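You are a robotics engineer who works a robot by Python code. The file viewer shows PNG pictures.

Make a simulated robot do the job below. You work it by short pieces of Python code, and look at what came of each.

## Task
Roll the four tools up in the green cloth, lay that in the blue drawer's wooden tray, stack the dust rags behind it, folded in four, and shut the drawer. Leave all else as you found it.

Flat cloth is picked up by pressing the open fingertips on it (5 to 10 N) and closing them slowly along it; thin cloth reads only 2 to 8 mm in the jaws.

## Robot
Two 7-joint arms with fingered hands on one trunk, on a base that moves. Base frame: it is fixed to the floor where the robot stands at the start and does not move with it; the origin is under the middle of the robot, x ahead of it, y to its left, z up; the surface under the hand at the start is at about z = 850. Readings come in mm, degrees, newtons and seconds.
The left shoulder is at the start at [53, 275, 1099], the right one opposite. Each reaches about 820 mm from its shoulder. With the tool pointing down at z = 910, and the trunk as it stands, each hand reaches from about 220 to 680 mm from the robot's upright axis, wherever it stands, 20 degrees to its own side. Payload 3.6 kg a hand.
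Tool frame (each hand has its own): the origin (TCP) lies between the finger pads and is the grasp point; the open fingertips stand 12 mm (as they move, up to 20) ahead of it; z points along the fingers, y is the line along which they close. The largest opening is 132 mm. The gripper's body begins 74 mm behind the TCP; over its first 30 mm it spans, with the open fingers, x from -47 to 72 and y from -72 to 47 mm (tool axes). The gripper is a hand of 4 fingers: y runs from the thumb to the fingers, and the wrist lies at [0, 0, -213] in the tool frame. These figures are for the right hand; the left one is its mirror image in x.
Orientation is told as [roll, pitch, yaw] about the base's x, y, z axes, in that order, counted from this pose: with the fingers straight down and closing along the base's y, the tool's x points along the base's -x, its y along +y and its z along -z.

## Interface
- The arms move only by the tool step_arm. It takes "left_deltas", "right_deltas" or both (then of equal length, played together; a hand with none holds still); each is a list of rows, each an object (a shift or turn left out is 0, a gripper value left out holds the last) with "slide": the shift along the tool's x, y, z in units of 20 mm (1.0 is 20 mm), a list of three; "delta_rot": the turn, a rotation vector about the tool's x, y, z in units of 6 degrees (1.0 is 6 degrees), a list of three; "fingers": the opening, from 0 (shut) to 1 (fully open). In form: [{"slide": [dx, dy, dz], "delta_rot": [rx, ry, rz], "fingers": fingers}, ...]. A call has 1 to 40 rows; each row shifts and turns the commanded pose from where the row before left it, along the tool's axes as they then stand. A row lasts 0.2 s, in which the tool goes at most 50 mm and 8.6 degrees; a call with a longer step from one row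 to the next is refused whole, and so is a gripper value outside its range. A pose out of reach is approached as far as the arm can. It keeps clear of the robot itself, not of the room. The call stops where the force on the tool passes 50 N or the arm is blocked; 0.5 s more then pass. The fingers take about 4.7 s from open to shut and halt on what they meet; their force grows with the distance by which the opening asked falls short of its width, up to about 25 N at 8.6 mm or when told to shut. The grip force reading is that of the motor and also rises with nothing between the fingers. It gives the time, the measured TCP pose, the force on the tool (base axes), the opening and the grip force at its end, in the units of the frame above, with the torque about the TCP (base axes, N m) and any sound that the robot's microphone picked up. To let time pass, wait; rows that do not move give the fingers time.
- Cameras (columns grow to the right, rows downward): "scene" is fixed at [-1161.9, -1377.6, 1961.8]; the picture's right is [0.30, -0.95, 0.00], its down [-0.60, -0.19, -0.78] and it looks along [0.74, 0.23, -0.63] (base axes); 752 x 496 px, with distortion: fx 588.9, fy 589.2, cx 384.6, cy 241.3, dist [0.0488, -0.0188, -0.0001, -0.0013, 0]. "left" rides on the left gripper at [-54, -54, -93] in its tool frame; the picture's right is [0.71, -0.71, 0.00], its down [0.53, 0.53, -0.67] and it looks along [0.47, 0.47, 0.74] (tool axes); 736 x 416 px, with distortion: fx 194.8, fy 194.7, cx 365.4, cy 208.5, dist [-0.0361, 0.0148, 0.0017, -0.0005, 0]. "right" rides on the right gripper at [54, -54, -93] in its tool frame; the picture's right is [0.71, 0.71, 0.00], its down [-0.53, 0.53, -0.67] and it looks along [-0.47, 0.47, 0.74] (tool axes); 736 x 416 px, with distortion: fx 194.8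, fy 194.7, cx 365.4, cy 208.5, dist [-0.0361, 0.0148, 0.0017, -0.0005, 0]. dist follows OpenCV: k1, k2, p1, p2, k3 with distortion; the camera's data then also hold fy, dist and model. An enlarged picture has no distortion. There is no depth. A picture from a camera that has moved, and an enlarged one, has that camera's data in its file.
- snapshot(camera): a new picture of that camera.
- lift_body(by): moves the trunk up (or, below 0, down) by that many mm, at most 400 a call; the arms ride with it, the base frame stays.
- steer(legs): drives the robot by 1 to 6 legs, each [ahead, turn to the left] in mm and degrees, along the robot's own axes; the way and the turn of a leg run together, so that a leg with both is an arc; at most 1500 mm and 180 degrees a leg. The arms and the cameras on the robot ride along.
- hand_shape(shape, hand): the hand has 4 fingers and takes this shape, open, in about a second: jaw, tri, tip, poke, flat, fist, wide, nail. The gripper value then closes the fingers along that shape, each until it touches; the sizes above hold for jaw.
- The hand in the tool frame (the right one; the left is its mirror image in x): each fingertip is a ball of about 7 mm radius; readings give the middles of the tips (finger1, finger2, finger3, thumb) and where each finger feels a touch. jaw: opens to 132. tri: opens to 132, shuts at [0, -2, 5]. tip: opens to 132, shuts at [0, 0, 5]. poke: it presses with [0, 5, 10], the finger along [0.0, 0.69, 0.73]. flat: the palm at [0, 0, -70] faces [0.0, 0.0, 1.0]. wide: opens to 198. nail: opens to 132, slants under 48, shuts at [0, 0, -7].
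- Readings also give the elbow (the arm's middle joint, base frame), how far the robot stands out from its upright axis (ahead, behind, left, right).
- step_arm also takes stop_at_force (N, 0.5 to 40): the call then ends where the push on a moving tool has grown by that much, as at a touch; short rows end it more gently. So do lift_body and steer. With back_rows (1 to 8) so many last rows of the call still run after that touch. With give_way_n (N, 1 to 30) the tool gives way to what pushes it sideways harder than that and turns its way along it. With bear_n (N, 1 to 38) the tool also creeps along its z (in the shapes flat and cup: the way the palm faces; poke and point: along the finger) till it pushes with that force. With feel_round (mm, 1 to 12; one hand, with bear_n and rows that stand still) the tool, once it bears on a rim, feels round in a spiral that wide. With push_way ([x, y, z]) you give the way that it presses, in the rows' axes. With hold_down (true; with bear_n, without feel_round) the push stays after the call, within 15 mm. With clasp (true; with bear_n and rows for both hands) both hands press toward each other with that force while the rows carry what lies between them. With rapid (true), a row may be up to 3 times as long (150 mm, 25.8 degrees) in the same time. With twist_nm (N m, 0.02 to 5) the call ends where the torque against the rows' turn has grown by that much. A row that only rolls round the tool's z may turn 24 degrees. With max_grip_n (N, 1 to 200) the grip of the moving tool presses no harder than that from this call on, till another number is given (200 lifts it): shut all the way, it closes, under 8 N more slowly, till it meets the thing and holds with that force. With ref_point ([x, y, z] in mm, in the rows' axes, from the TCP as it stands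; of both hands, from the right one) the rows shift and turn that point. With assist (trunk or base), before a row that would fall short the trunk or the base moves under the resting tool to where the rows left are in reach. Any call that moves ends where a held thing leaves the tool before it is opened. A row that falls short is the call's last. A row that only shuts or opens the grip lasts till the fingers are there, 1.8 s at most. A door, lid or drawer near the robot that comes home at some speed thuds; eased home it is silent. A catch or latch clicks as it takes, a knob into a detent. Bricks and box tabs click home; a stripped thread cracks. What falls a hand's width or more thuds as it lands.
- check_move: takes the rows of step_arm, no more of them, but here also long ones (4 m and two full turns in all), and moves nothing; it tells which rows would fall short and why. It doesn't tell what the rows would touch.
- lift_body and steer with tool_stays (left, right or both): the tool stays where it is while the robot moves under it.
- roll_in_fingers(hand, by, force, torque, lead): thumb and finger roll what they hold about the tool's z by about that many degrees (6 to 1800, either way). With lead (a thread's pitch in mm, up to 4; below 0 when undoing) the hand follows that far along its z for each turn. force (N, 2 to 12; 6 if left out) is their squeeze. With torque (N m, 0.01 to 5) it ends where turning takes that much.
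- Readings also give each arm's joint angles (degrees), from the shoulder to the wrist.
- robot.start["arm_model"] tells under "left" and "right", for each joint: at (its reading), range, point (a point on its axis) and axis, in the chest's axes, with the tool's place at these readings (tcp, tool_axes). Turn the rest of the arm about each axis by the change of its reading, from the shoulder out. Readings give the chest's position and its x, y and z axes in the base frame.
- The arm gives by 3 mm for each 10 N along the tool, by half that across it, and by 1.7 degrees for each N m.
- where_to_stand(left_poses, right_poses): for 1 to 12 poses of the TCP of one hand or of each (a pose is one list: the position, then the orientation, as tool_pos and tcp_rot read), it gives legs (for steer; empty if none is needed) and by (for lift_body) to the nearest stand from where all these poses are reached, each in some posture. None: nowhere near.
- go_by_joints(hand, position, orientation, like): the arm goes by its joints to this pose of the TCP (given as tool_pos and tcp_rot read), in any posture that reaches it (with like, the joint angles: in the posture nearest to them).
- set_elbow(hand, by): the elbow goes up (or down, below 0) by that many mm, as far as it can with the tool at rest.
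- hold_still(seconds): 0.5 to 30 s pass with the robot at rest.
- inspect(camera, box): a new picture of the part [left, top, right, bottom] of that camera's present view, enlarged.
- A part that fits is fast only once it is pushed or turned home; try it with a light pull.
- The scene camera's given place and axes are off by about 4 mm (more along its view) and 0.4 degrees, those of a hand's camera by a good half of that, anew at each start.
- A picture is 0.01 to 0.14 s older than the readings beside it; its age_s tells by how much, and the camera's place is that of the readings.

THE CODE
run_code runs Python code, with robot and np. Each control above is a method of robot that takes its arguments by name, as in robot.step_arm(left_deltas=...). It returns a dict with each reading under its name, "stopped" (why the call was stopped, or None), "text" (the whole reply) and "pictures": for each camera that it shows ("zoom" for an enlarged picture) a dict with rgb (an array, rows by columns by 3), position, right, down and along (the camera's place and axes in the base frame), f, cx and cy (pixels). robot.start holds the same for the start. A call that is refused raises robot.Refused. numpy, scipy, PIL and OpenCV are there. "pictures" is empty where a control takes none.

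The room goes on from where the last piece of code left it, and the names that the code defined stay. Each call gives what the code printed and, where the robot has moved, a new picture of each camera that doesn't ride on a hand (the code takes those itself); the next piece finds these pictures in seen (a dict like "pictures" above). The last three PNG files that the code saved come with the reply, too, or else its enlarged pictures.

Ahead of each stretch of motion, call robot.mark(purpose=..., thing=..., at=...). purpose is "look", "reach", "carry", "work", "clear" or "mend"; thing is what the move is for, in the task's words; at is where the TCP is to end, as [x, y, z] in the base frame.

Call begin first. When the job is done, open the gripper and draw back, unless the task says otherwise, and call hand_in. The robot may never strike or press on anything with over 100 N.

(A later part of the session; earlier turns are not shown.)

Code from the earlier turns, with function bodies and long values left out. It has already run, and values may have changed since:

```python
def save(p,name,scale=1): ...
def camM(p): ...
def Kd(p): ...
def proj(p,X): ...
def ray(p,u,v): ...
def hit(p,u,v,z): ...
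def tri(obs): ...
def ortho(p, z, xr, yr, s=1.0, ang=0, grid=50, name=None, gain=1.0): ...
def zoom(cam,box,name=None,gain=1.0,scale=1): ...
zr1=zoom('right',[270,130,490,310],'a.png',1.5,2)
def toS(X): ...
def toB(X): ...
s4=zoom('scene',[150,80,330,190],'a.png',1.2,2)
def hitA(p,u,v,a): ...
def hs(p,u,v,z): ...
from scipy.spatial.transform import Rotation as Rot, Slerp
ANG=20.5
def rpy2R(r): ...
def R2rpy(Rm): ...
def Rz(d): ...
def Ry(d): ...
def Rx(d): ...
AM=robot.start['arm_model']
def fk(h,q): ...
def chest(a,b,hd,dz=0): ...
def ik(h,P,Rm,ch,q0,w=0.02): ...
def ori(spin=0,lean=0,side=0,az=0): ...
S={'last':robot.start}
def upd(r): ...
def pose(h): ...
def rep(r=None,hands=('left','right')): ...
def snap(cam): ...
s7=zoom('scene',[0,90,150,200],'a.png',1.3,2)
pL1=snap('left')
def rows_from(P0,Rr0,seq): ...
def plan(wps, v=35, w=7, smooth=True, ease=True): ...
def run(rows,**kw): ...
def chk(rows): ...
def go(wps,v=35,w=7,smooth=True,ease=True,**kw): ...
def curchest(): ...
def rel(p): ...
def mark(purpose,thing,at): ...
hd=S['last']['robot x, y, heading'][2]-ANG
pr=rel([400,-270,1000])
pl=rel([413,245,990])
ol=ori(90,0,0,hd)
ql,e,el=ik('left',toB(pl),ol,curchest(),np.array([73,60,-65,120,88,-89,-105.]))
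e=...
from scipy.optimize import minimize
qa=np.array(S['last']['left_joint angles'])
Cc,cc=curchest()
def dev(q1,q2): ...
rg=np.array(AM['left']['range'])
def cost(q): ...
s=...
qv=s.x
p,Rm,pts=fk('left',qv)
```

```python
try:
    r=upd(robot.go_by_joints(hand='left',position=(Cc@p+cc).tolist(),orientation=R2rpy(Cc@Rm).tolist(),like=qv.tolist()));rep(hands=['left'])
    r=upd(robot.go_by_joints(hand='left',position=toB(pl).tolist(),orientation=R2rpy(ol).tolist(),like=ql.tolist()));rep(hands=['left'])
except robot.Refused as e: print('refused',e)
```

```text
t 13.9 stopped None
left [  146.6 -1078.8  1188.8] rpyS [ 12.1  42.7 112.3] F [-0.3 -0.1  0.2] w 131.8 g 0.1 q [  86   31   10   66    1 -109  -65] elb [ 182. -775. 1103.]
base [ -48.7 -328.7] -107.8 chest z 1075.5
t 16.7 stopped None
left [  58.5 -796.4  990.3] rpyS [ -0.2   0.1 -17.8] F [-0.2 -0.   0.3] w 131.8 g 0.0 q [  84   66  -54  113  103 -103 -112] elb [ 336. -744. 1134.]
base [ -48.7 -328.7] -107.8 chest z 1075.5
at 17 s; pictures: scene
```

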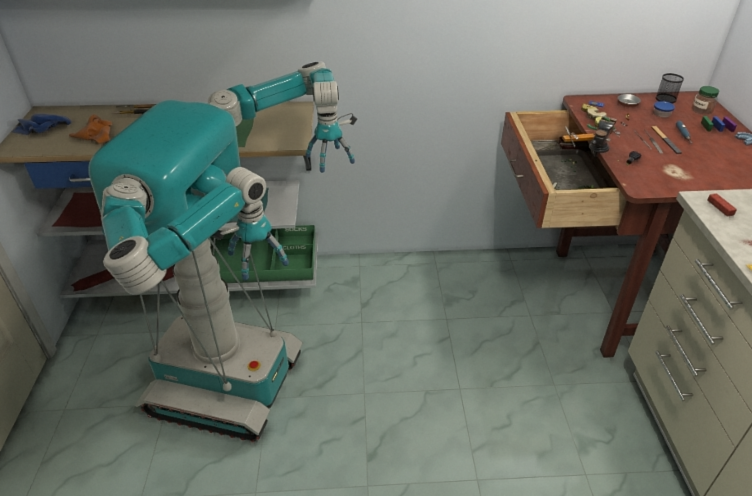

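```python
r=upd(robot.hand_shape(shape='tip',hand='left'));print(r['left_fingertips'])
s9=zoom('scene',[260,55,390,185],'a.png',1.2,1.5)
mark('reach','the four tools',[430,-100,990])
r=upd(robot.steer(legs=[[20,107.8],[58,0]]));rep()
pL2=snap('left');pR2=snap('right');save(pL2,'b.png',2);save(pR2,'c.png',2)
```

```text
[[-95.1, -0.2, -7.9], [-0.7, 73.7, 4.6], [93.9, 0.0, -8.4], [0.3, -71.9, 4.7]]
t 23.8 stopped None
left [ 446.  -188.2  990.9] rpyS [ 0.2 -0.1 87.7] F [ 0.9 -0.8  0.4] w 131.8 g 0.1 q [  83   66  -54  113  103 -103 -113] elb [ 322.   63. 1134.]
right [ 411.4 -701.2 1002.5] rpyS [-0.1  0.  -2.3] F [-0.9 -0.3  0.3] w 132.1 g 0.0 q [  83   73  -53  116  106 -103  -25] elb [ 258. -935. 1145.]
base [  22.2 -416.7] -1.9 chest z 1075.4
at 24 s; pictures: scene, a.png, b.png, c.png
```

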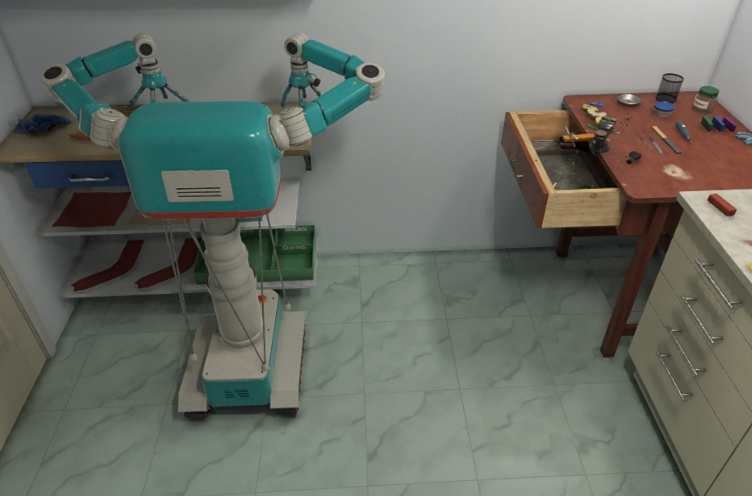

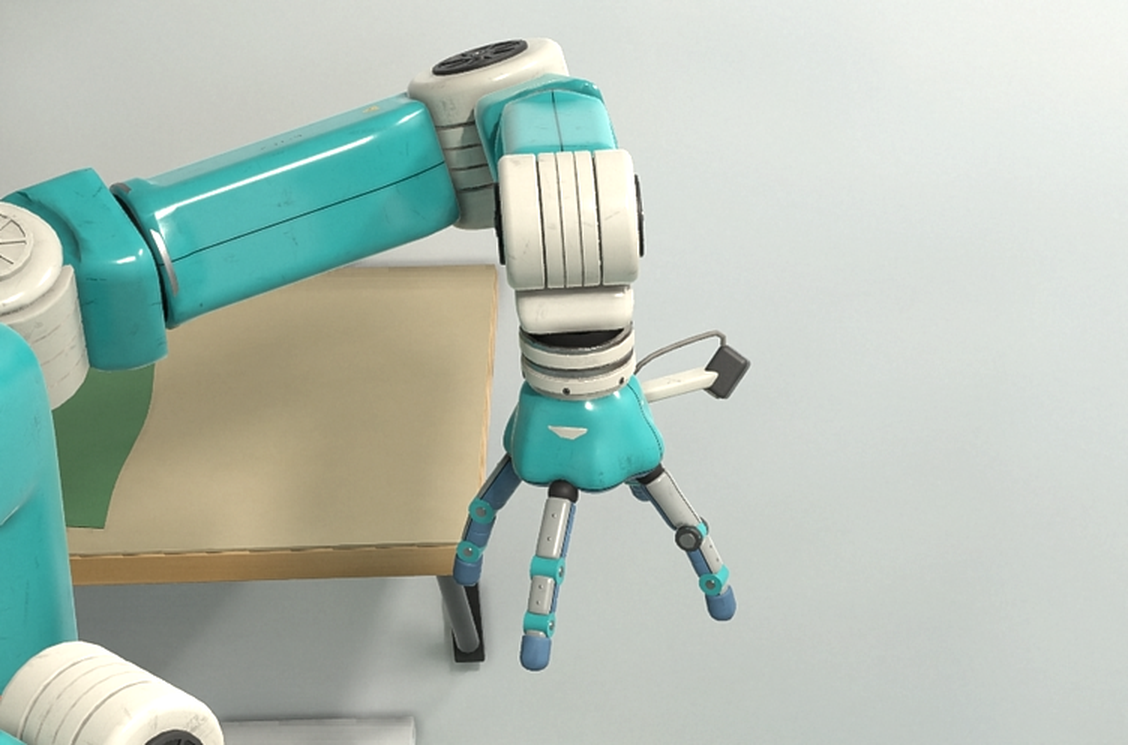

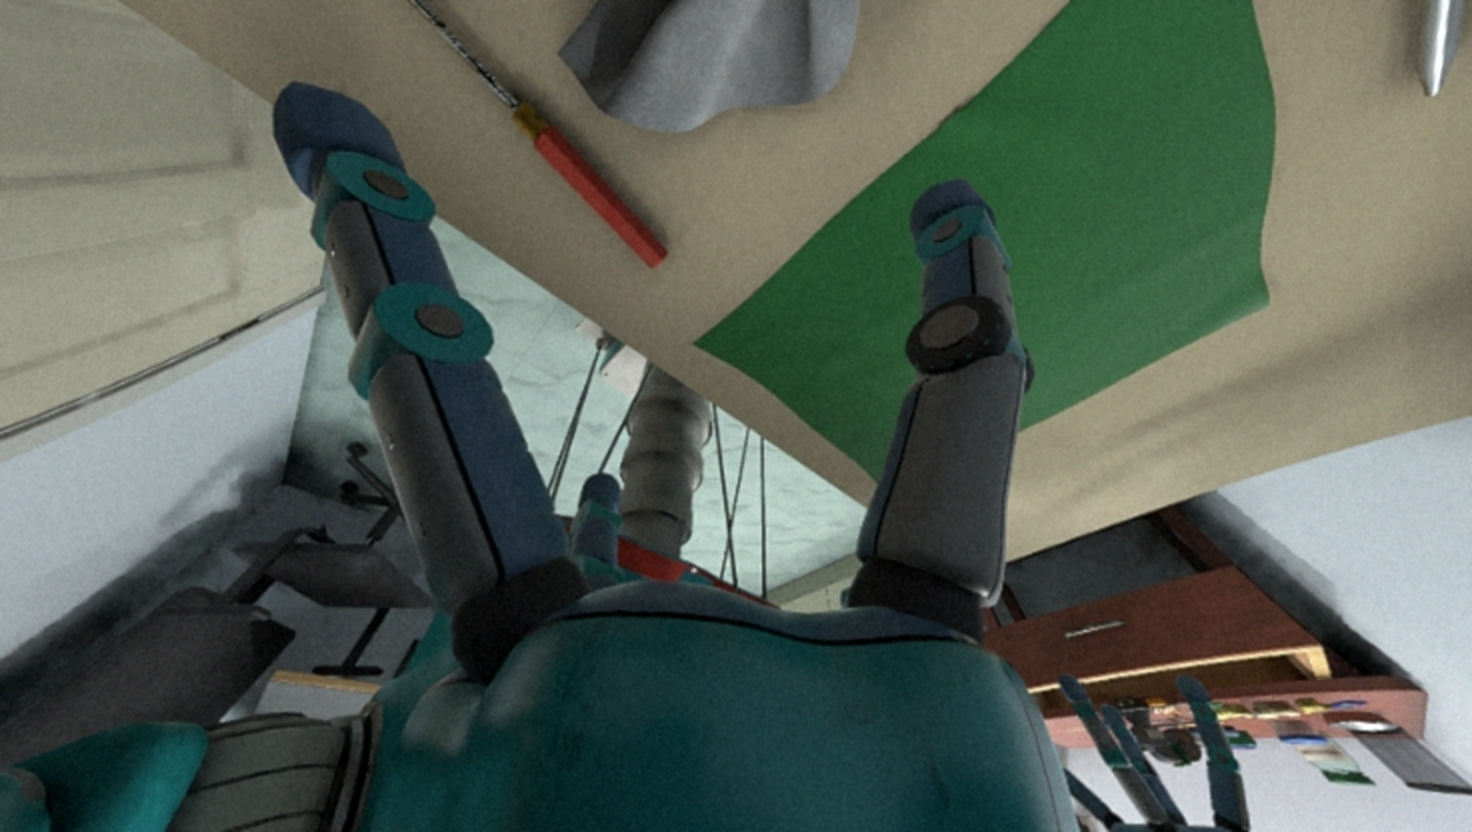

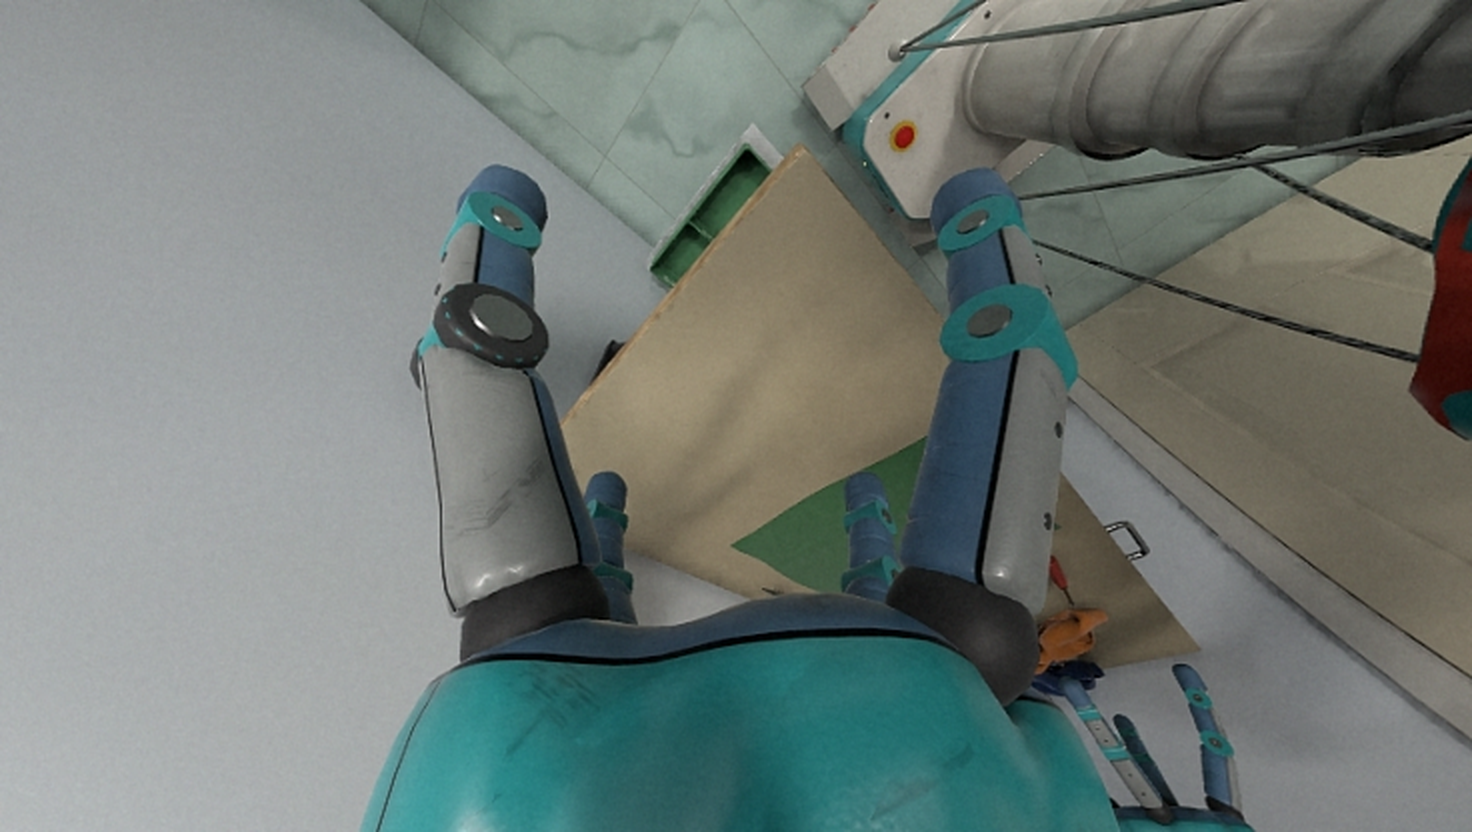

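```python
print(ANG)
print('red',[hs(pL2,u/2,v/2,859) for u,v in [(661,261),(541,137),(519,108)]])
print('red0',[hs(zr1,u/2,v/2,859) for u,v in [(345,157),(608,280),(645,298),(826,391)]])
for o in [[(pL2,661/2,261/2),(zr1,345/2,157/2)],[(pL2,694/2,344/2),(pL1,1150/2,541/2),(s4,213/2,609/2)],[(pR2,800/2,146/2),(pL1,800/2,328/2)],[(pR2,731/2,546/2),(s4,875/2,303/2),(pL2,1268/2,303/2)]]:
    X,e=tri(o);print(toS(X),e)
print('cloth',hs(pL2,694/2,344/2,853),hs(pL2,1268/2,303/2,853),hs(pR2,731/2,546/2,853))
print('scene s7 tools',[hs(s7,u/2,v/2,859) for u,v in [(1085,157),(1272,148),(1440,143),(1040,209),(1243,196),(1370,192)]],'back',hs(s7,1100/2,136/2,852),hs(s7,358/2,154/2,852),'front',hs(s7,400/2,600/2,852))
ortho(pL2,853,(300,760),(-560,120),1.8,ang=ANG,name='a.png',gain=1.5);
```

```text
20.5
red [array([ 413., -164.,  859.]), array([422.4, -86.1, 859. ]), array([426.1, -73.7, 859. ])]
red0 [array([ 417.1, -162.2,  859. ]), array([426.1, -82. , 859. ]), array([427.8, -69.1, 859. ]), array([439. ,   2.3, 859. ])]
[ 414.6 -162.6  862.8] [0.9105535577935041, 0.9105535577935298]
[ 380.7 -214.5  850.1] [2.4551339752352908, 3.3128015773627224, 2.7522469209823597]
[ 352.3 -705.8  839.8] [1.069023644374336, 1.0690236443742631]
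[ 658.7 -468.7  851.3] [6.598964393308386, 2.680609058630711, 4.146347067399031]
cloth [ 379.8 -215.1  853. ] [ 652.7 -461.8  853. ] [ 667.2 -464.6  853. ]
scene s7 tools [array([698.6,  89.1, 859. ]), array([703.3,   7.5, 859. ]), array([704.5, -67. , 859. ]), array([648.4,  94. , 859. ]), array([656.4,   7.7, 859. ]), array([657.4, -47.7, 859. ])] back [734.   94.7 852. ] [732.9 425.2 852. ] front [335.2 252.3 852. ]
at 24 s; pictures: a.png
```

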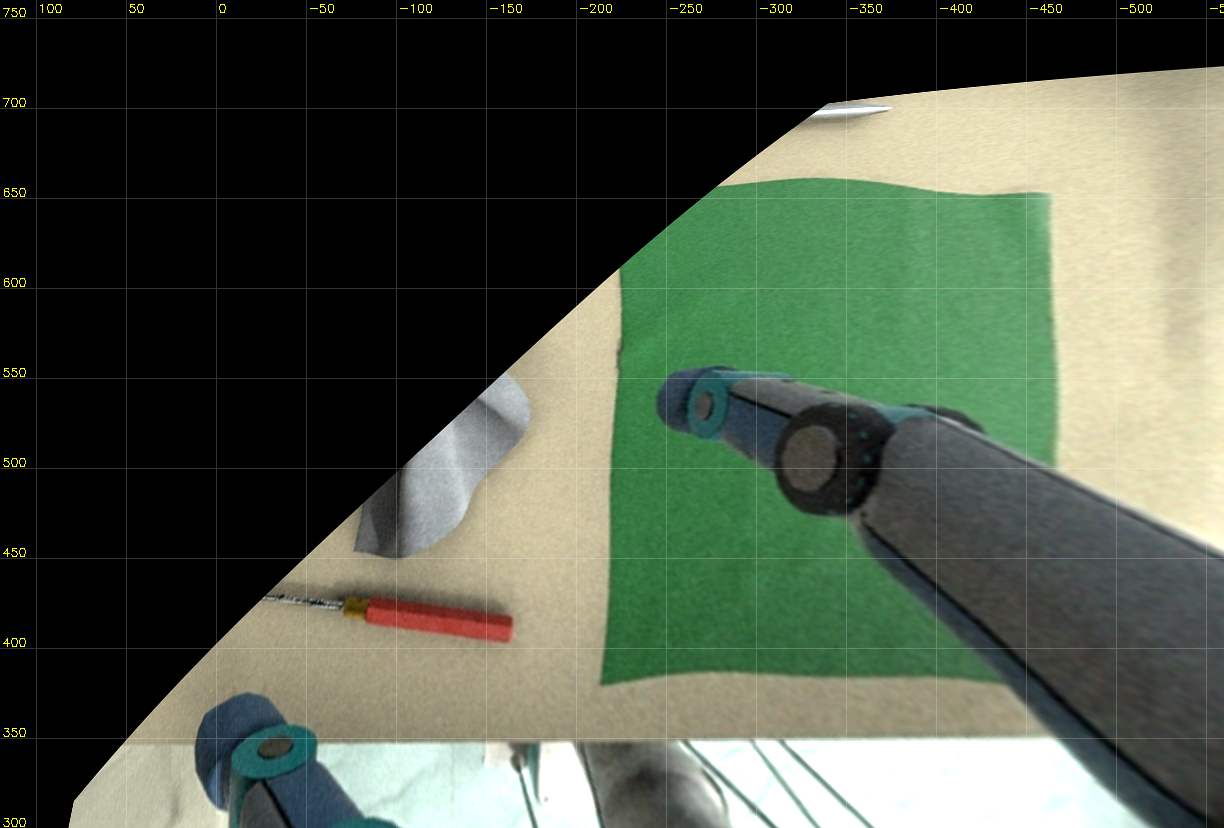

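```python
mark('reach','red tool',[420.7,-100,865])
r=go({'left':[([420.7,-100,925],ori(83.1),36),([420.7,-100,890],None,36)]},v=[14,10]);rep(hands=['left']);print(r['left_fingertips'])
p=snap('left');save(p,'a.png',2)
ortho(p,859,(340,520),(-220,40),4,ang=ANG,name='b.png',gain=1.5,grid=20);
```

```text
t 26.7 stopped None
left [420.7 -99.  889.4] rpyS [ 0.   0.  83.4] F [ 0.1 -0.1  0.4] w 35.3 g 0.1 q [  64   81  -54  123   94  -90 -128] elb [ 245.  132. 1102.]
base [  22.6 -416.7] -1.8 chest z 1075.2
[[-94.2, 0.0, -6.6], [-0.4, 24.4, 5.0], [94.2, 0.4, -7.1], [-0.4, -24.8, 5.1]]
at 27 s; pictures: scene, a.png, b.png
```

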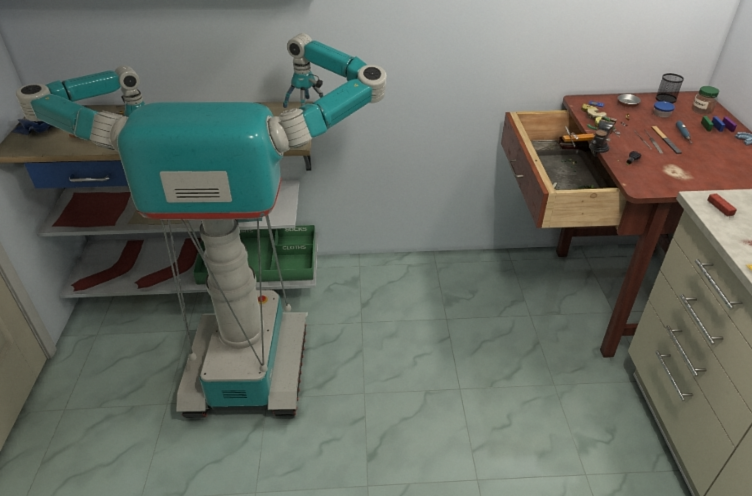

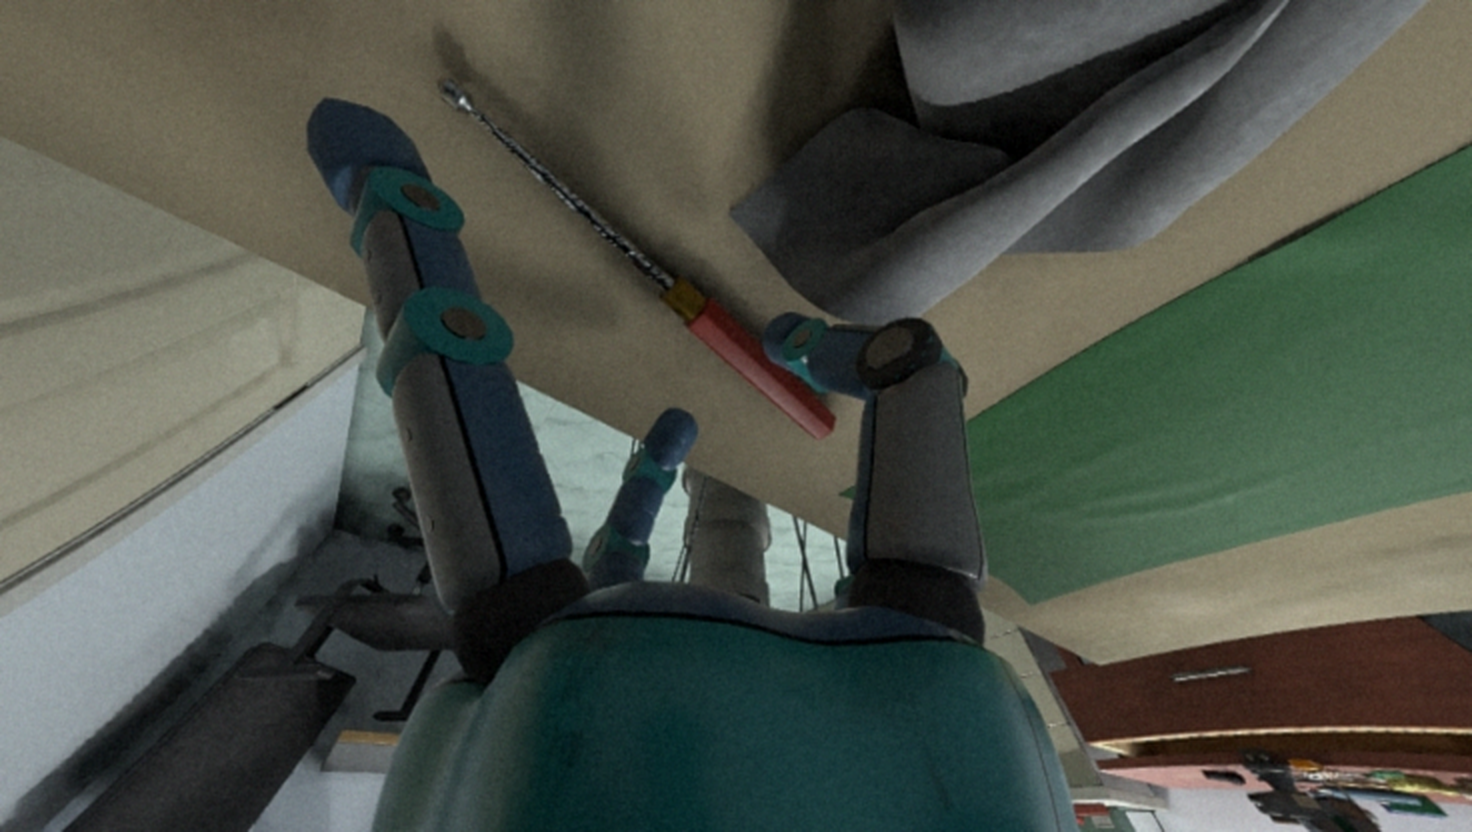

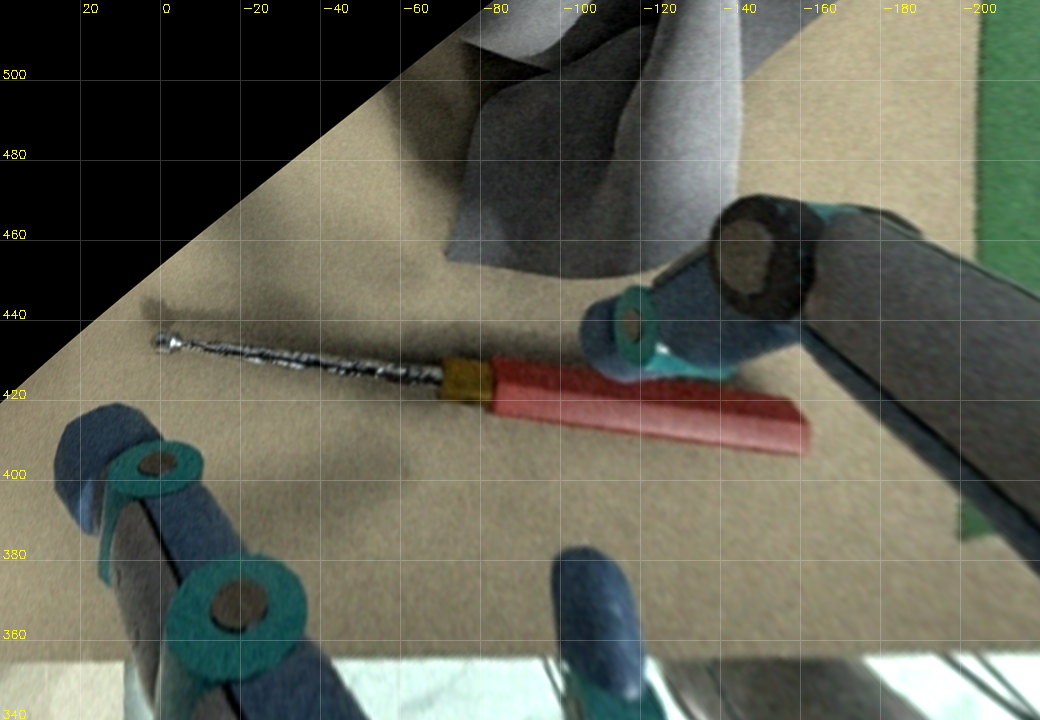

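```python
r=go({'left':[([421.6,-100,858],None,None)]},v=5,ease=False,stop_at_force=3);rep(hands=['left']);print(r['text'][:200])
```

```text
t 28.9 stopped stopped in row 7 (left hand): the force on the tool changed by as much as was asked; the commanded pose now lies on the row's line, as far along as the tool got
left [ 420.8 -100.   860.2] rpyS [-0.   0.1 83.3] F [ 0.3 -0.1  1.4] w 36.7 g 0.0 q [  60   80  -56  123   90  -87 -128] elb [ 247.  131. 1089.]
base [  22.6 -416.6] -1.9 chest z 1075.2
left_touch [None, [-2.5, 23.5, 13.2], None, [-2.2, -25.3, 12.3]]
time_s: 28.9
left_tool_pos: [429.2, 53.7, 860.2]
left_tcp_rot: [0.0, 0.1, 103.8]
left_force: [0.3, 0.0, 1.4]
left_wrist_torque: [-0.01, -0.01, 0.0]
left_gripper_width: 36.7
left_grasp_force: 0.0
left_
at 29 s; pictures: scene
```

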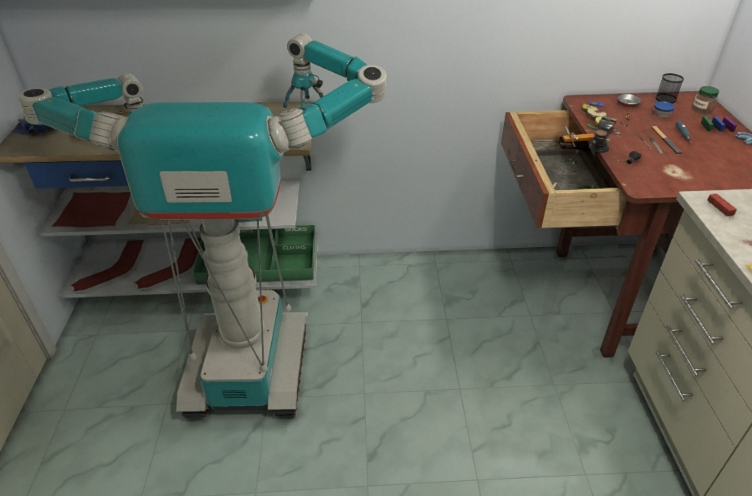

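```python
def grip(h,f,n=1,**kw):
    return upd(robot.step_arm(**{h+'_deltas':[{'fingers':f/132.}]*n},**kw))
r=grip('left',0,max_grip_n=10);rep(hands=['left']);print(r['left_fingertips'])
mark('carry','red tool',[455,-360,862])
r=go({'left':[([420.8,-100,885],None,None)]},v=8);rep(hands=['left'])
p=snap('left');save(p,'a.png',1.5)
```

```text
t 30.8 stopped None
left [ 421.3 -100.   860.6] rpyS [-0.   0.1 83.3] F [ 0.1 -0.   1.3] w 11.5 g 9.4 q [  60   80  -56  123   90  -87 -128] elb [ 247.  131. 1089.]
base [  22.6 -416.6] -1.9 chest z 1075.2
left_touch [None, [-0.4, 8.8, 6.1], None, [-0.2, -6.2, 5.5]]
[[-88.0, 0.3, -3.7], [-0.4, 13.2, 5.3], [87.3, -0.4, -3.5], [-0.3, -10.3, 5.0]]
t 32.6 stopped None
left [ 420.9 -100.3  885.1] rpyS [-0.   0.1 83.3] F [-0.1 -0.2  0.3] w 11.5 g 10.0 q [  63   80  -54  123   93  -90 -128] elb [ 247.  131. 1099.]
base [  22.6 -416.6] -1.9 chest z 1075.2
left_touch [None, [-0.3, 9.6, 6.1], None, [-0.8, -6.4, 5.9]]
at 33 s; pictures: scene, a.png
```

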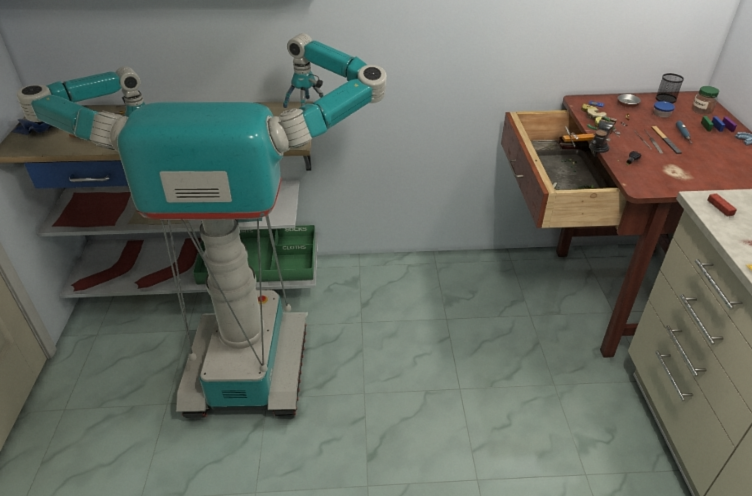

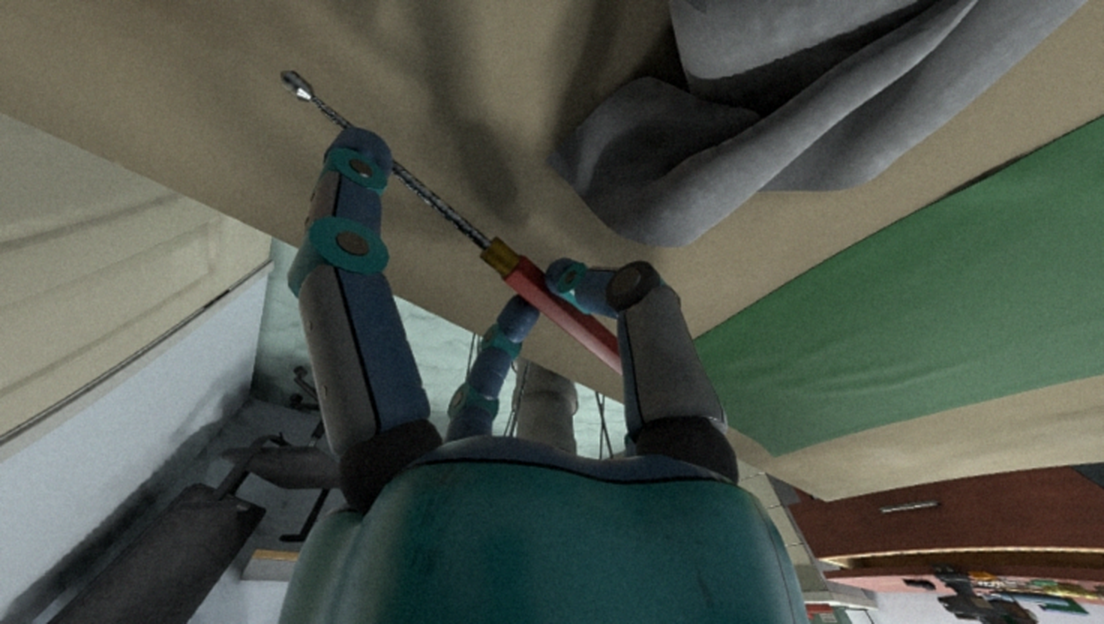

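```python
rows=plan({'left':[([425,-180,920],ori(35),None),([460,-320.5,905],ori(-85),None),([460,-320.5,872],ori(-90),None)]},v=[35,35,12],w=8.3)
print(len(rows['left_deltas']),chk(rows))
r=run(rows);rep(hands=['left'])
r=go({'left':[([460,-320.5,859],None,None)]},v=4,ease=False,stop_at_force=2);rep(hands=['left'])
p=snap('left');save(p,'a.png',1.5)
```

```text
25 left hand would fall short: row 9, 10, 11, 12, 13, 14, 15, 16, 17, 18, 19, 20, 21, 22, 23, 24, 25 (row 9: joint 7 at its end (1 is at the shoulder); short by 9.0 mm and 8.0 degrees; another posture of the arm reaches the last pose; with assist the robot looks for a place from which the rows are in reach)
left fingertips at the last pose, as now bent (base frame): [[569.0, -211.0, 868.0], [555.0, -135.0, 866.0], [516.0, -69.0, 868.0], [533.0, -143.0, 866.0]]
t 34.8 stopped None
left [ 427.2 -193.8  918. ] rpyS [ 0.2  0.  23.6] F [-0.3 -0.1  0.1] w 11.5 g 10.0 q [  66   59  -44  120   90 -107 -172] elb [ 323.   63. 1050.]
base [  22.6 -416.6] -1.9 chest z 1075.3
left_touch [None, [-0.7, 8.8, 6.9], None, [0.3, -6.8, 6.5]]
t 42.7 stopped stopped in row 36 (left hand): the force on the tool changed by as much as was asked; the commanded pose now lies on the row's line, as far along as the tool got
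left [ 459.5 -318.9  861.6] rpyS [ 0.1 -0.1 23.7] F [ 0.1 -0.3  0.7] w 11.5 g 10.1 q [  78   40  -64  104   84  -96 -166] elb [ 382.  -41. 1052.]
base [  22.6 -416.6] -1.9 chest z 1076.1
left_touch [[-76.9, 4.1, 7.2], [0.0, 8.7, 5.8], None, [0.2, -6.2, 6.5]]
at 43 s; pictures: scene, a.png
```

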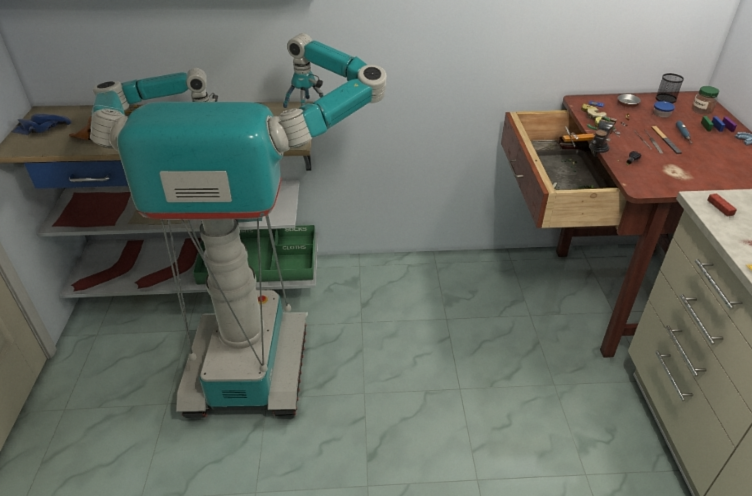

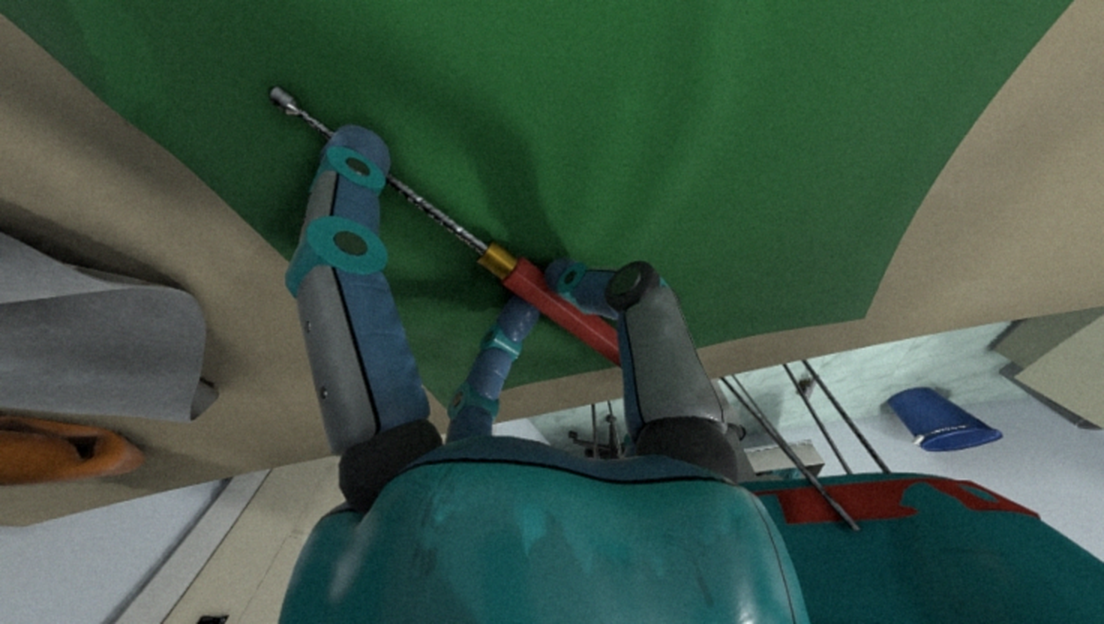

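```python
class Short(Exception): pass
def run(rows,check=True,**kw):
    n=len(next(iter(rows.values())))
    for i in range(0,n,40):
        part={k:v[i:i+40] for k,v in rows.items()}
        if check:
            t=robot.check_move(**part)['text']
            if 'every row is in reach' not in t or 'fall short' in t: raise Short(t)
        r=upd(robot.step_arm(**part,**kw))
        if r['stopped']: break
    return r
mark('mend','red tool',[460,-320.5,862])
P,Rr=pose('left')
rows=[{'slide':[0,0,-0.45]},{'slide':[0,0,-0.45],'delta_rot':[0,0,-1]}]+[{'delta_rot':[0,0,-x/6]} for x in [14]+[22.5]*9+[16,7.8]]
r=run({'left_deltas':rows});rep(hands=['left'])
mark('carry','red tool',[460,-320.5,862])
r=go({'left':[([460,-320.5,866],ori(-90),None),([460,-320.5,862],None,None)]},v=[7,4],ease=False);rep(hands=['left'])
p=snap('left');save(p,'a.png',1.5)
```

```text
t 45.9 stopped None
left [ 459.4 -319.   878.7] rpyS [  0.1   0.1 -90.2] F [-0.1  0.   0. ] w 11.5 g 9.9 q [ 78  40 -62 105  85 -98  80] elb [ 383.  -42. 1056.]
base [  22.6 -416.6] -1.9 chest z 1075.9
left_touch [None, [-0.3, 8.4, 6.5], None, [0.5, -6.0, 5.6]]
t 47.0 stopped None
left [ 459.8 -319.7  862.4] rpyS [  0.    0.  -89.8] F [-0.   0.2  0.7] w 11.5 g 10.0 q [ 77  39 -63 104  83 -97  80] elb [ 381.  -42. 1047.]
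base [  22.6 -416.6] -1.9 chest z 1076.0
left_touch [[-76.3, 1.7, 7.7], [-0.7, 8.3, 6.7], None, [-0.2, -6.0, 6.0]]
at 47 s; pictures: scene, a.png
```

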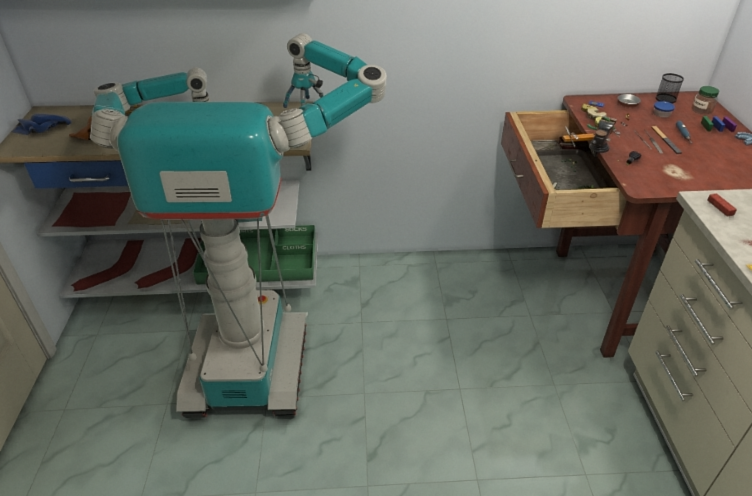

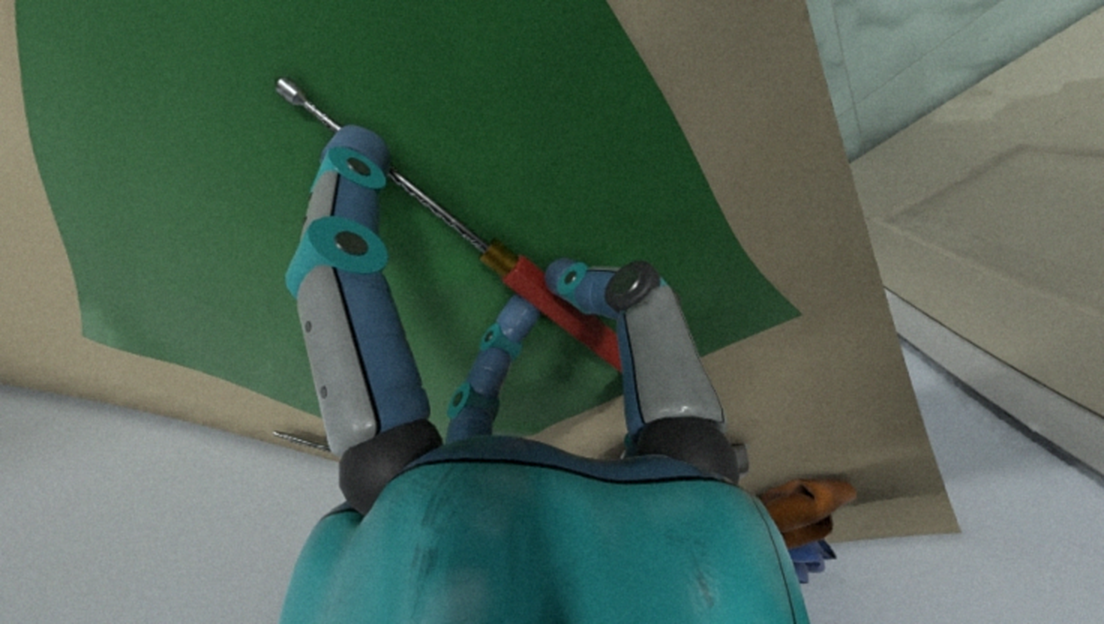

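```python
P,Rr=pose('left')
def toolhit(p,u,v,P,Rr,ax,val):
    c,r=ray(p,u,v);c=Rr.T@(c-P);r=Rr.T@r;return c+r*(val-c[ax])/r[ax]
print('thumb PIP',toolhit(p,630/1.5,283/1.5,P,Rr,0,-8),'DIP',toolhit(p,570/1.5,276/1.5,P,Rr,0,-7),'f2 PIP',toolhit(p,459/1.5,400/1.5,P,Rr,0,-8),toolhit(p,490/1.5,338/1.5,P,Rr,0,-7))
mark('clear','red tool',[460,-320.5,890])
r=grip('left',24)
mark('reach','blue tool',[703,-266,862])
r=go({'left':[([460,-320,895],None,None),([640,-275,925],ori(-90,18),32),([680,-266,905],None,32)]},v=[15,35,20]);rep(hands=['left'])
p=snap('left');save(p,'a.png',1.5)
ortho(p,856,(600,780),(-400,-150),4,ang=ANG,name='b.png',gain=1.5,grid=20);
```

```text
thumb PIP [ -8.  -37.3 -31.9] DIP [ -7.  -17.3  -7.2] f2 PIP [ -8.   41.9 -31.8] [-7.  29.5 -6.4]
t 51.1 stopped None
left [ 680.3 -266.9  903.9] rpyS [ 18.   -0.3 -90.3] F [-0.1 -0.2  0.3] w 32.0 g 0.1 q [ 85  35 -63  63  71 -83  46] elb [ 394.  -79. 1081.]
base [  22.6 -416.6] -1.9 chest z 1076.1
at 51 s; pictures: scene, a.png, b.png
```

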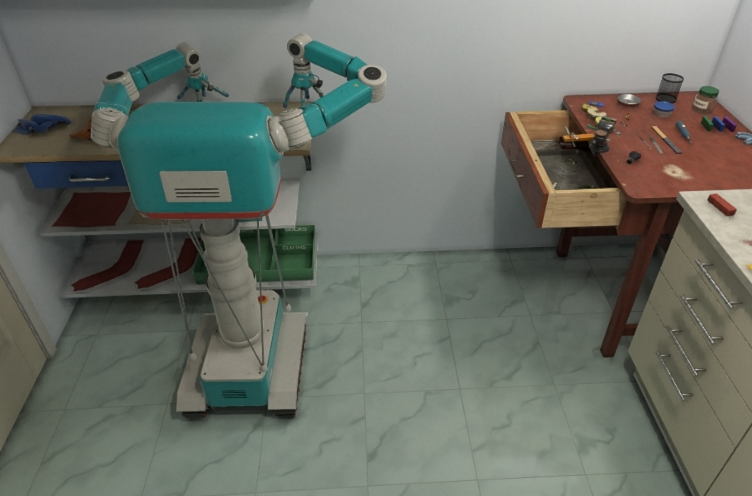

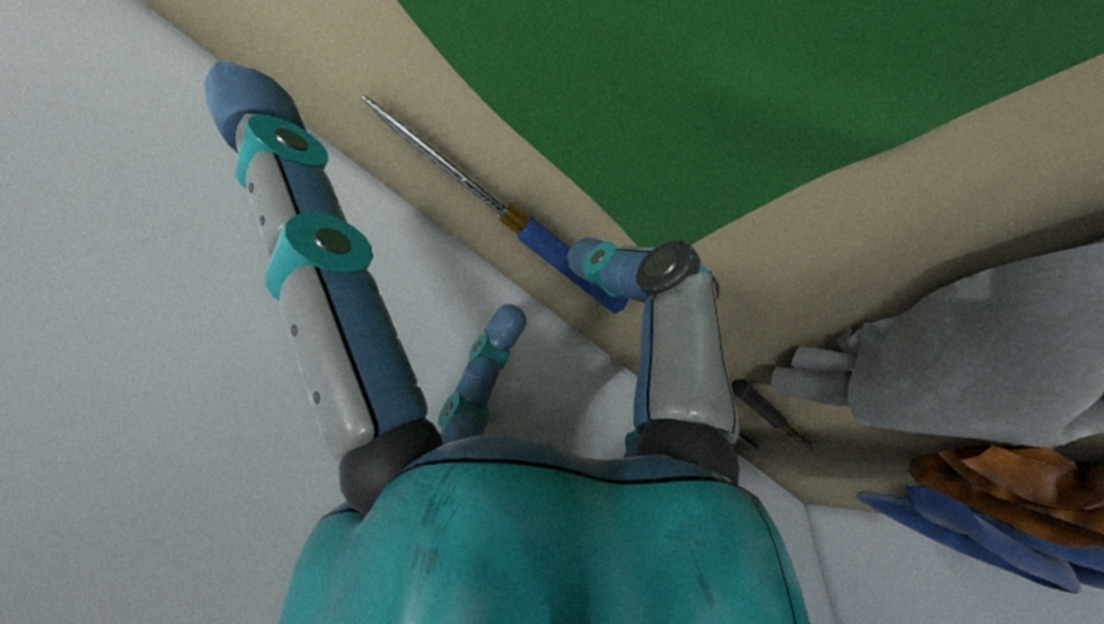

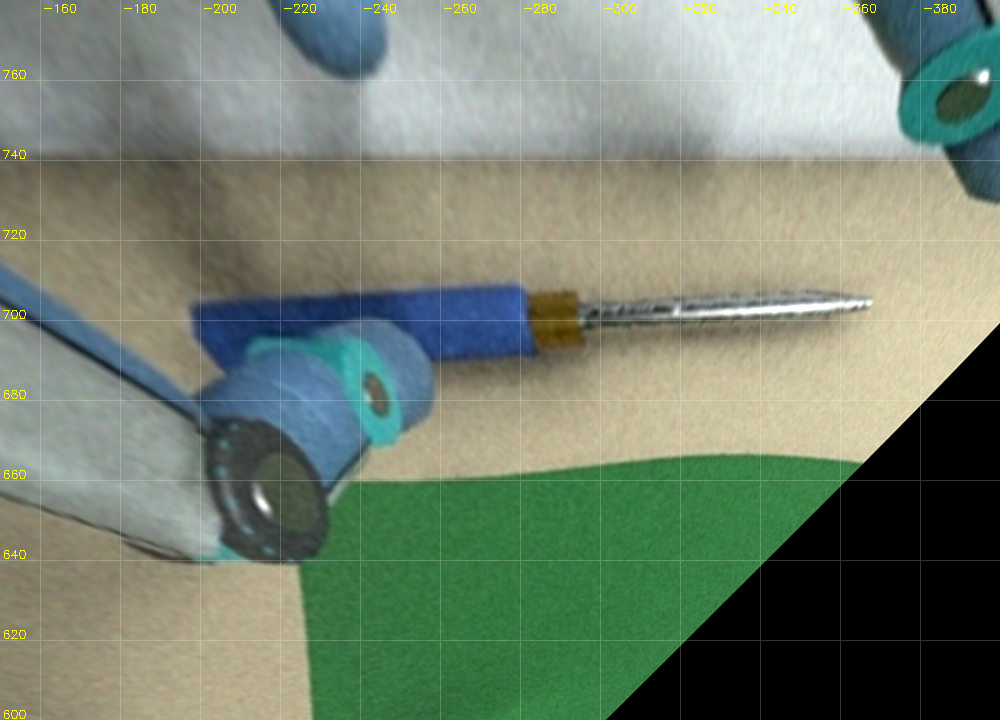

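```python
r=go({'left':[([697,-266,878],ori(-88,15),29)]},v=14)
r=go({'left':[([698,-266,861],None,None)]},v=4,ease=False,stop_at_force=3);rep(hands=['left'])
r=grip('left',0,max_grip_n=10);rep(hands=['left']);print(r['left_fingertips'])
p=snap('left');save(p,'a.png',1.5)
```

```text
t 53.9 stopped stopped in row 5 (left hand): the force on the tool changed by as much as was asked; the commanded pose now lies on the row's line, as far along as the tool got
left [ 698.  -266.4  866.3] rpyS [ 15.   -0.1 -88. ] F [-0.1  0.   0.3] w 28.8 g 0.0 q [ 84  28 -63  49  71 -81  41] elb [ 398. -112. 1067.]
base [  22.6 -416.6] -1.9 chest z 1076.1
t 55.4 stopped None
left [ 697.7 -266.6  867.2] rpyS [ 15.   -0.1 -88. ] F [-0.7 -0.3  1.8] w 6.1 g 4.3 q [ 84  28 -63  49  71 -81  41] elb [ 398. -112. 1067.]
base [  22.6 -416.6] -1.9 chest z 1076.1
left_touch [None, [-0.3, 5.2, 7.7], None, [0.0, -4.7, 8.2]]
[[-90.2, 0.2, -5.1], [0.1, 10.1, 5.1], [91.3, 0.2, -4.8], [0.1, -7.3, 5.2]]
at 55 s; pictures: scene, a.png
```

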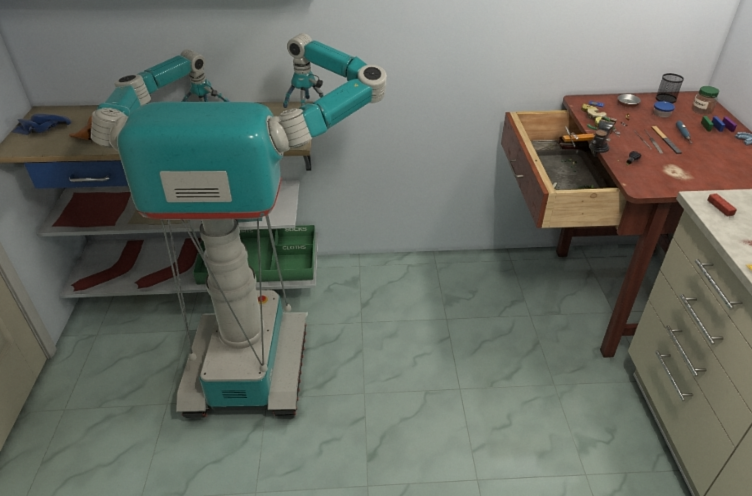

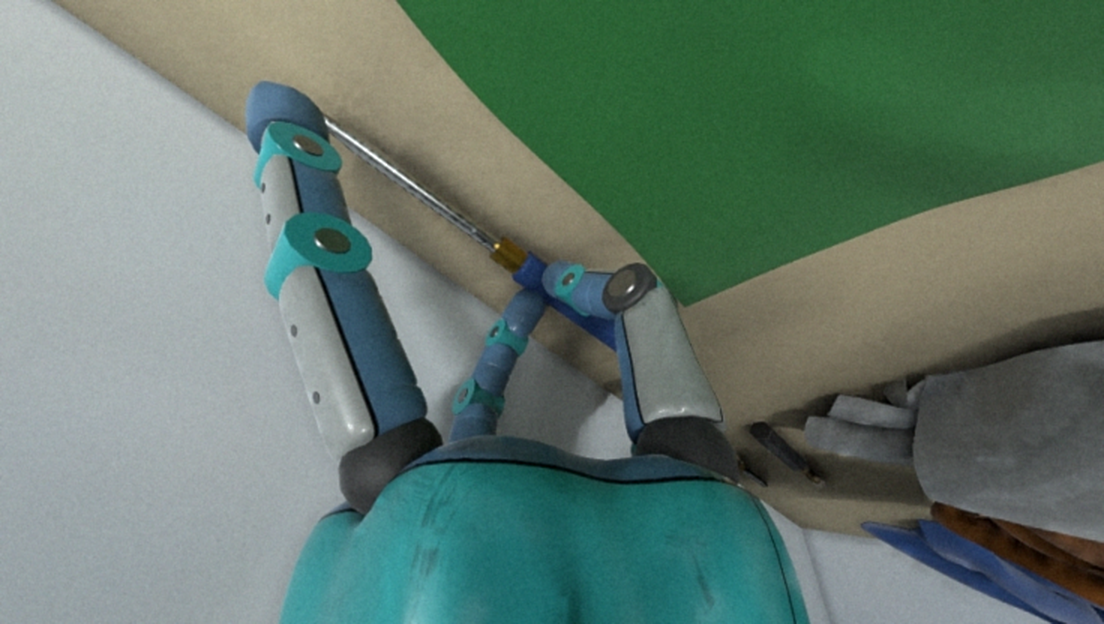

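```python
mark('mend','blue tool',[698,-266,862])
r=grip('left',19)
r=go({'left':[([697.5,-266.5,862],ori(-88,9),None)]},v=2.5,w=3,ease=False);rep(hands=['left'])
r=grip('left',0,max_grip_n=10);rep(hands=['left']);print(r['left_fingertips'])
```

```text
t 57.8 stopped None
left [ 697.3 -266.3  863. ] rpyS [  8.8  -0.7 -88. ] F [ 0.6 -0.1  2. ] w 18.4 g 0.0 q [ 87  22 -62  34  75 -84  32] elb [ 399. -147. 1072.]
base [  22.6 -416.6] -1.9 chest z 1076.1
left_touch [None, None, None, [3.7, -15.5, 12.1]]
t 59.0 stopped None
left [ 697.3 -266.5  862.7] rpyS [  8.9  -0.7 -87.9] F [-0.5  0.3  2.2] w 10.4 g 10.0 q [ 87  22 -62  34  74 -84  32] elb [ 399. -147. 1072.]
base [  22.6 -416.6] -1.9 chest z 1076.1
left_touch [None, [0.9, 6.8, 6.2], None, [-0.2, -7.1, 5.8]]
[[-83.2, 0.9, 0.4], [0.5, 11.8, 5.3], [85.4, 0.0, -1.2], [0.0, -11.2, 4.6]]
at 59 s; pictures: scene
```

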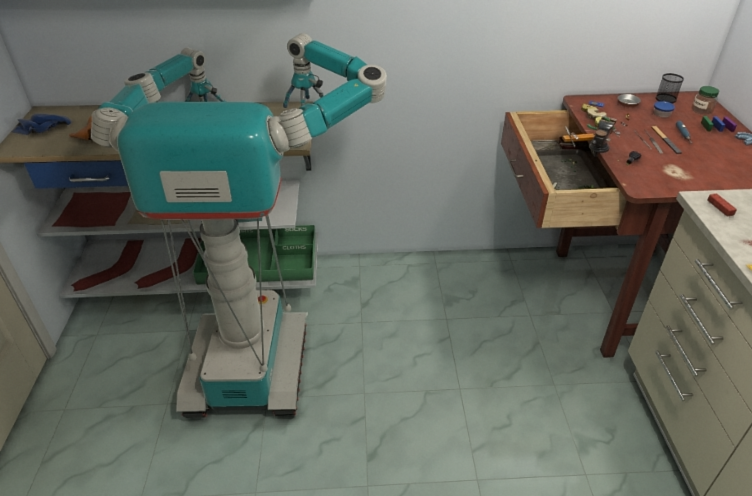

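```python
mark('carry','blue tool',[477,-322,870])
r=go({'left':[([688,-267,885],None,None),([640,-275,905],None,None),([490,-322,900],ori(-90,-15),None),([480,-322,885],ori(-90,-18),None)]},v=[12,30,38,15]);rep(hands=['left'])
p=snap('left');save(p,'a.png',1.5)
ortho(p,856,(370,560),(-480,-200),4,ang=ANG,name='b.png',gain=1.5,grid=20);
```

```text
t 60.1 stopped stopped in row 4 (left hand): the held thing left the tool; the commanded pose is now the measured one
left [ 665.9 -270.6  892.1] rpyS [  8.9  -0.7 -87.8] F [0.1 0.1 0. ] w 0.0 g 4.4 q [ 85  30 -60  54  75 -90  43] elb [ 398. -102. 1077.]
base [  22.6 -416.6] -1.9 chest z 1076.1
at 60 s; pictures: scene, a.png, b.png
```

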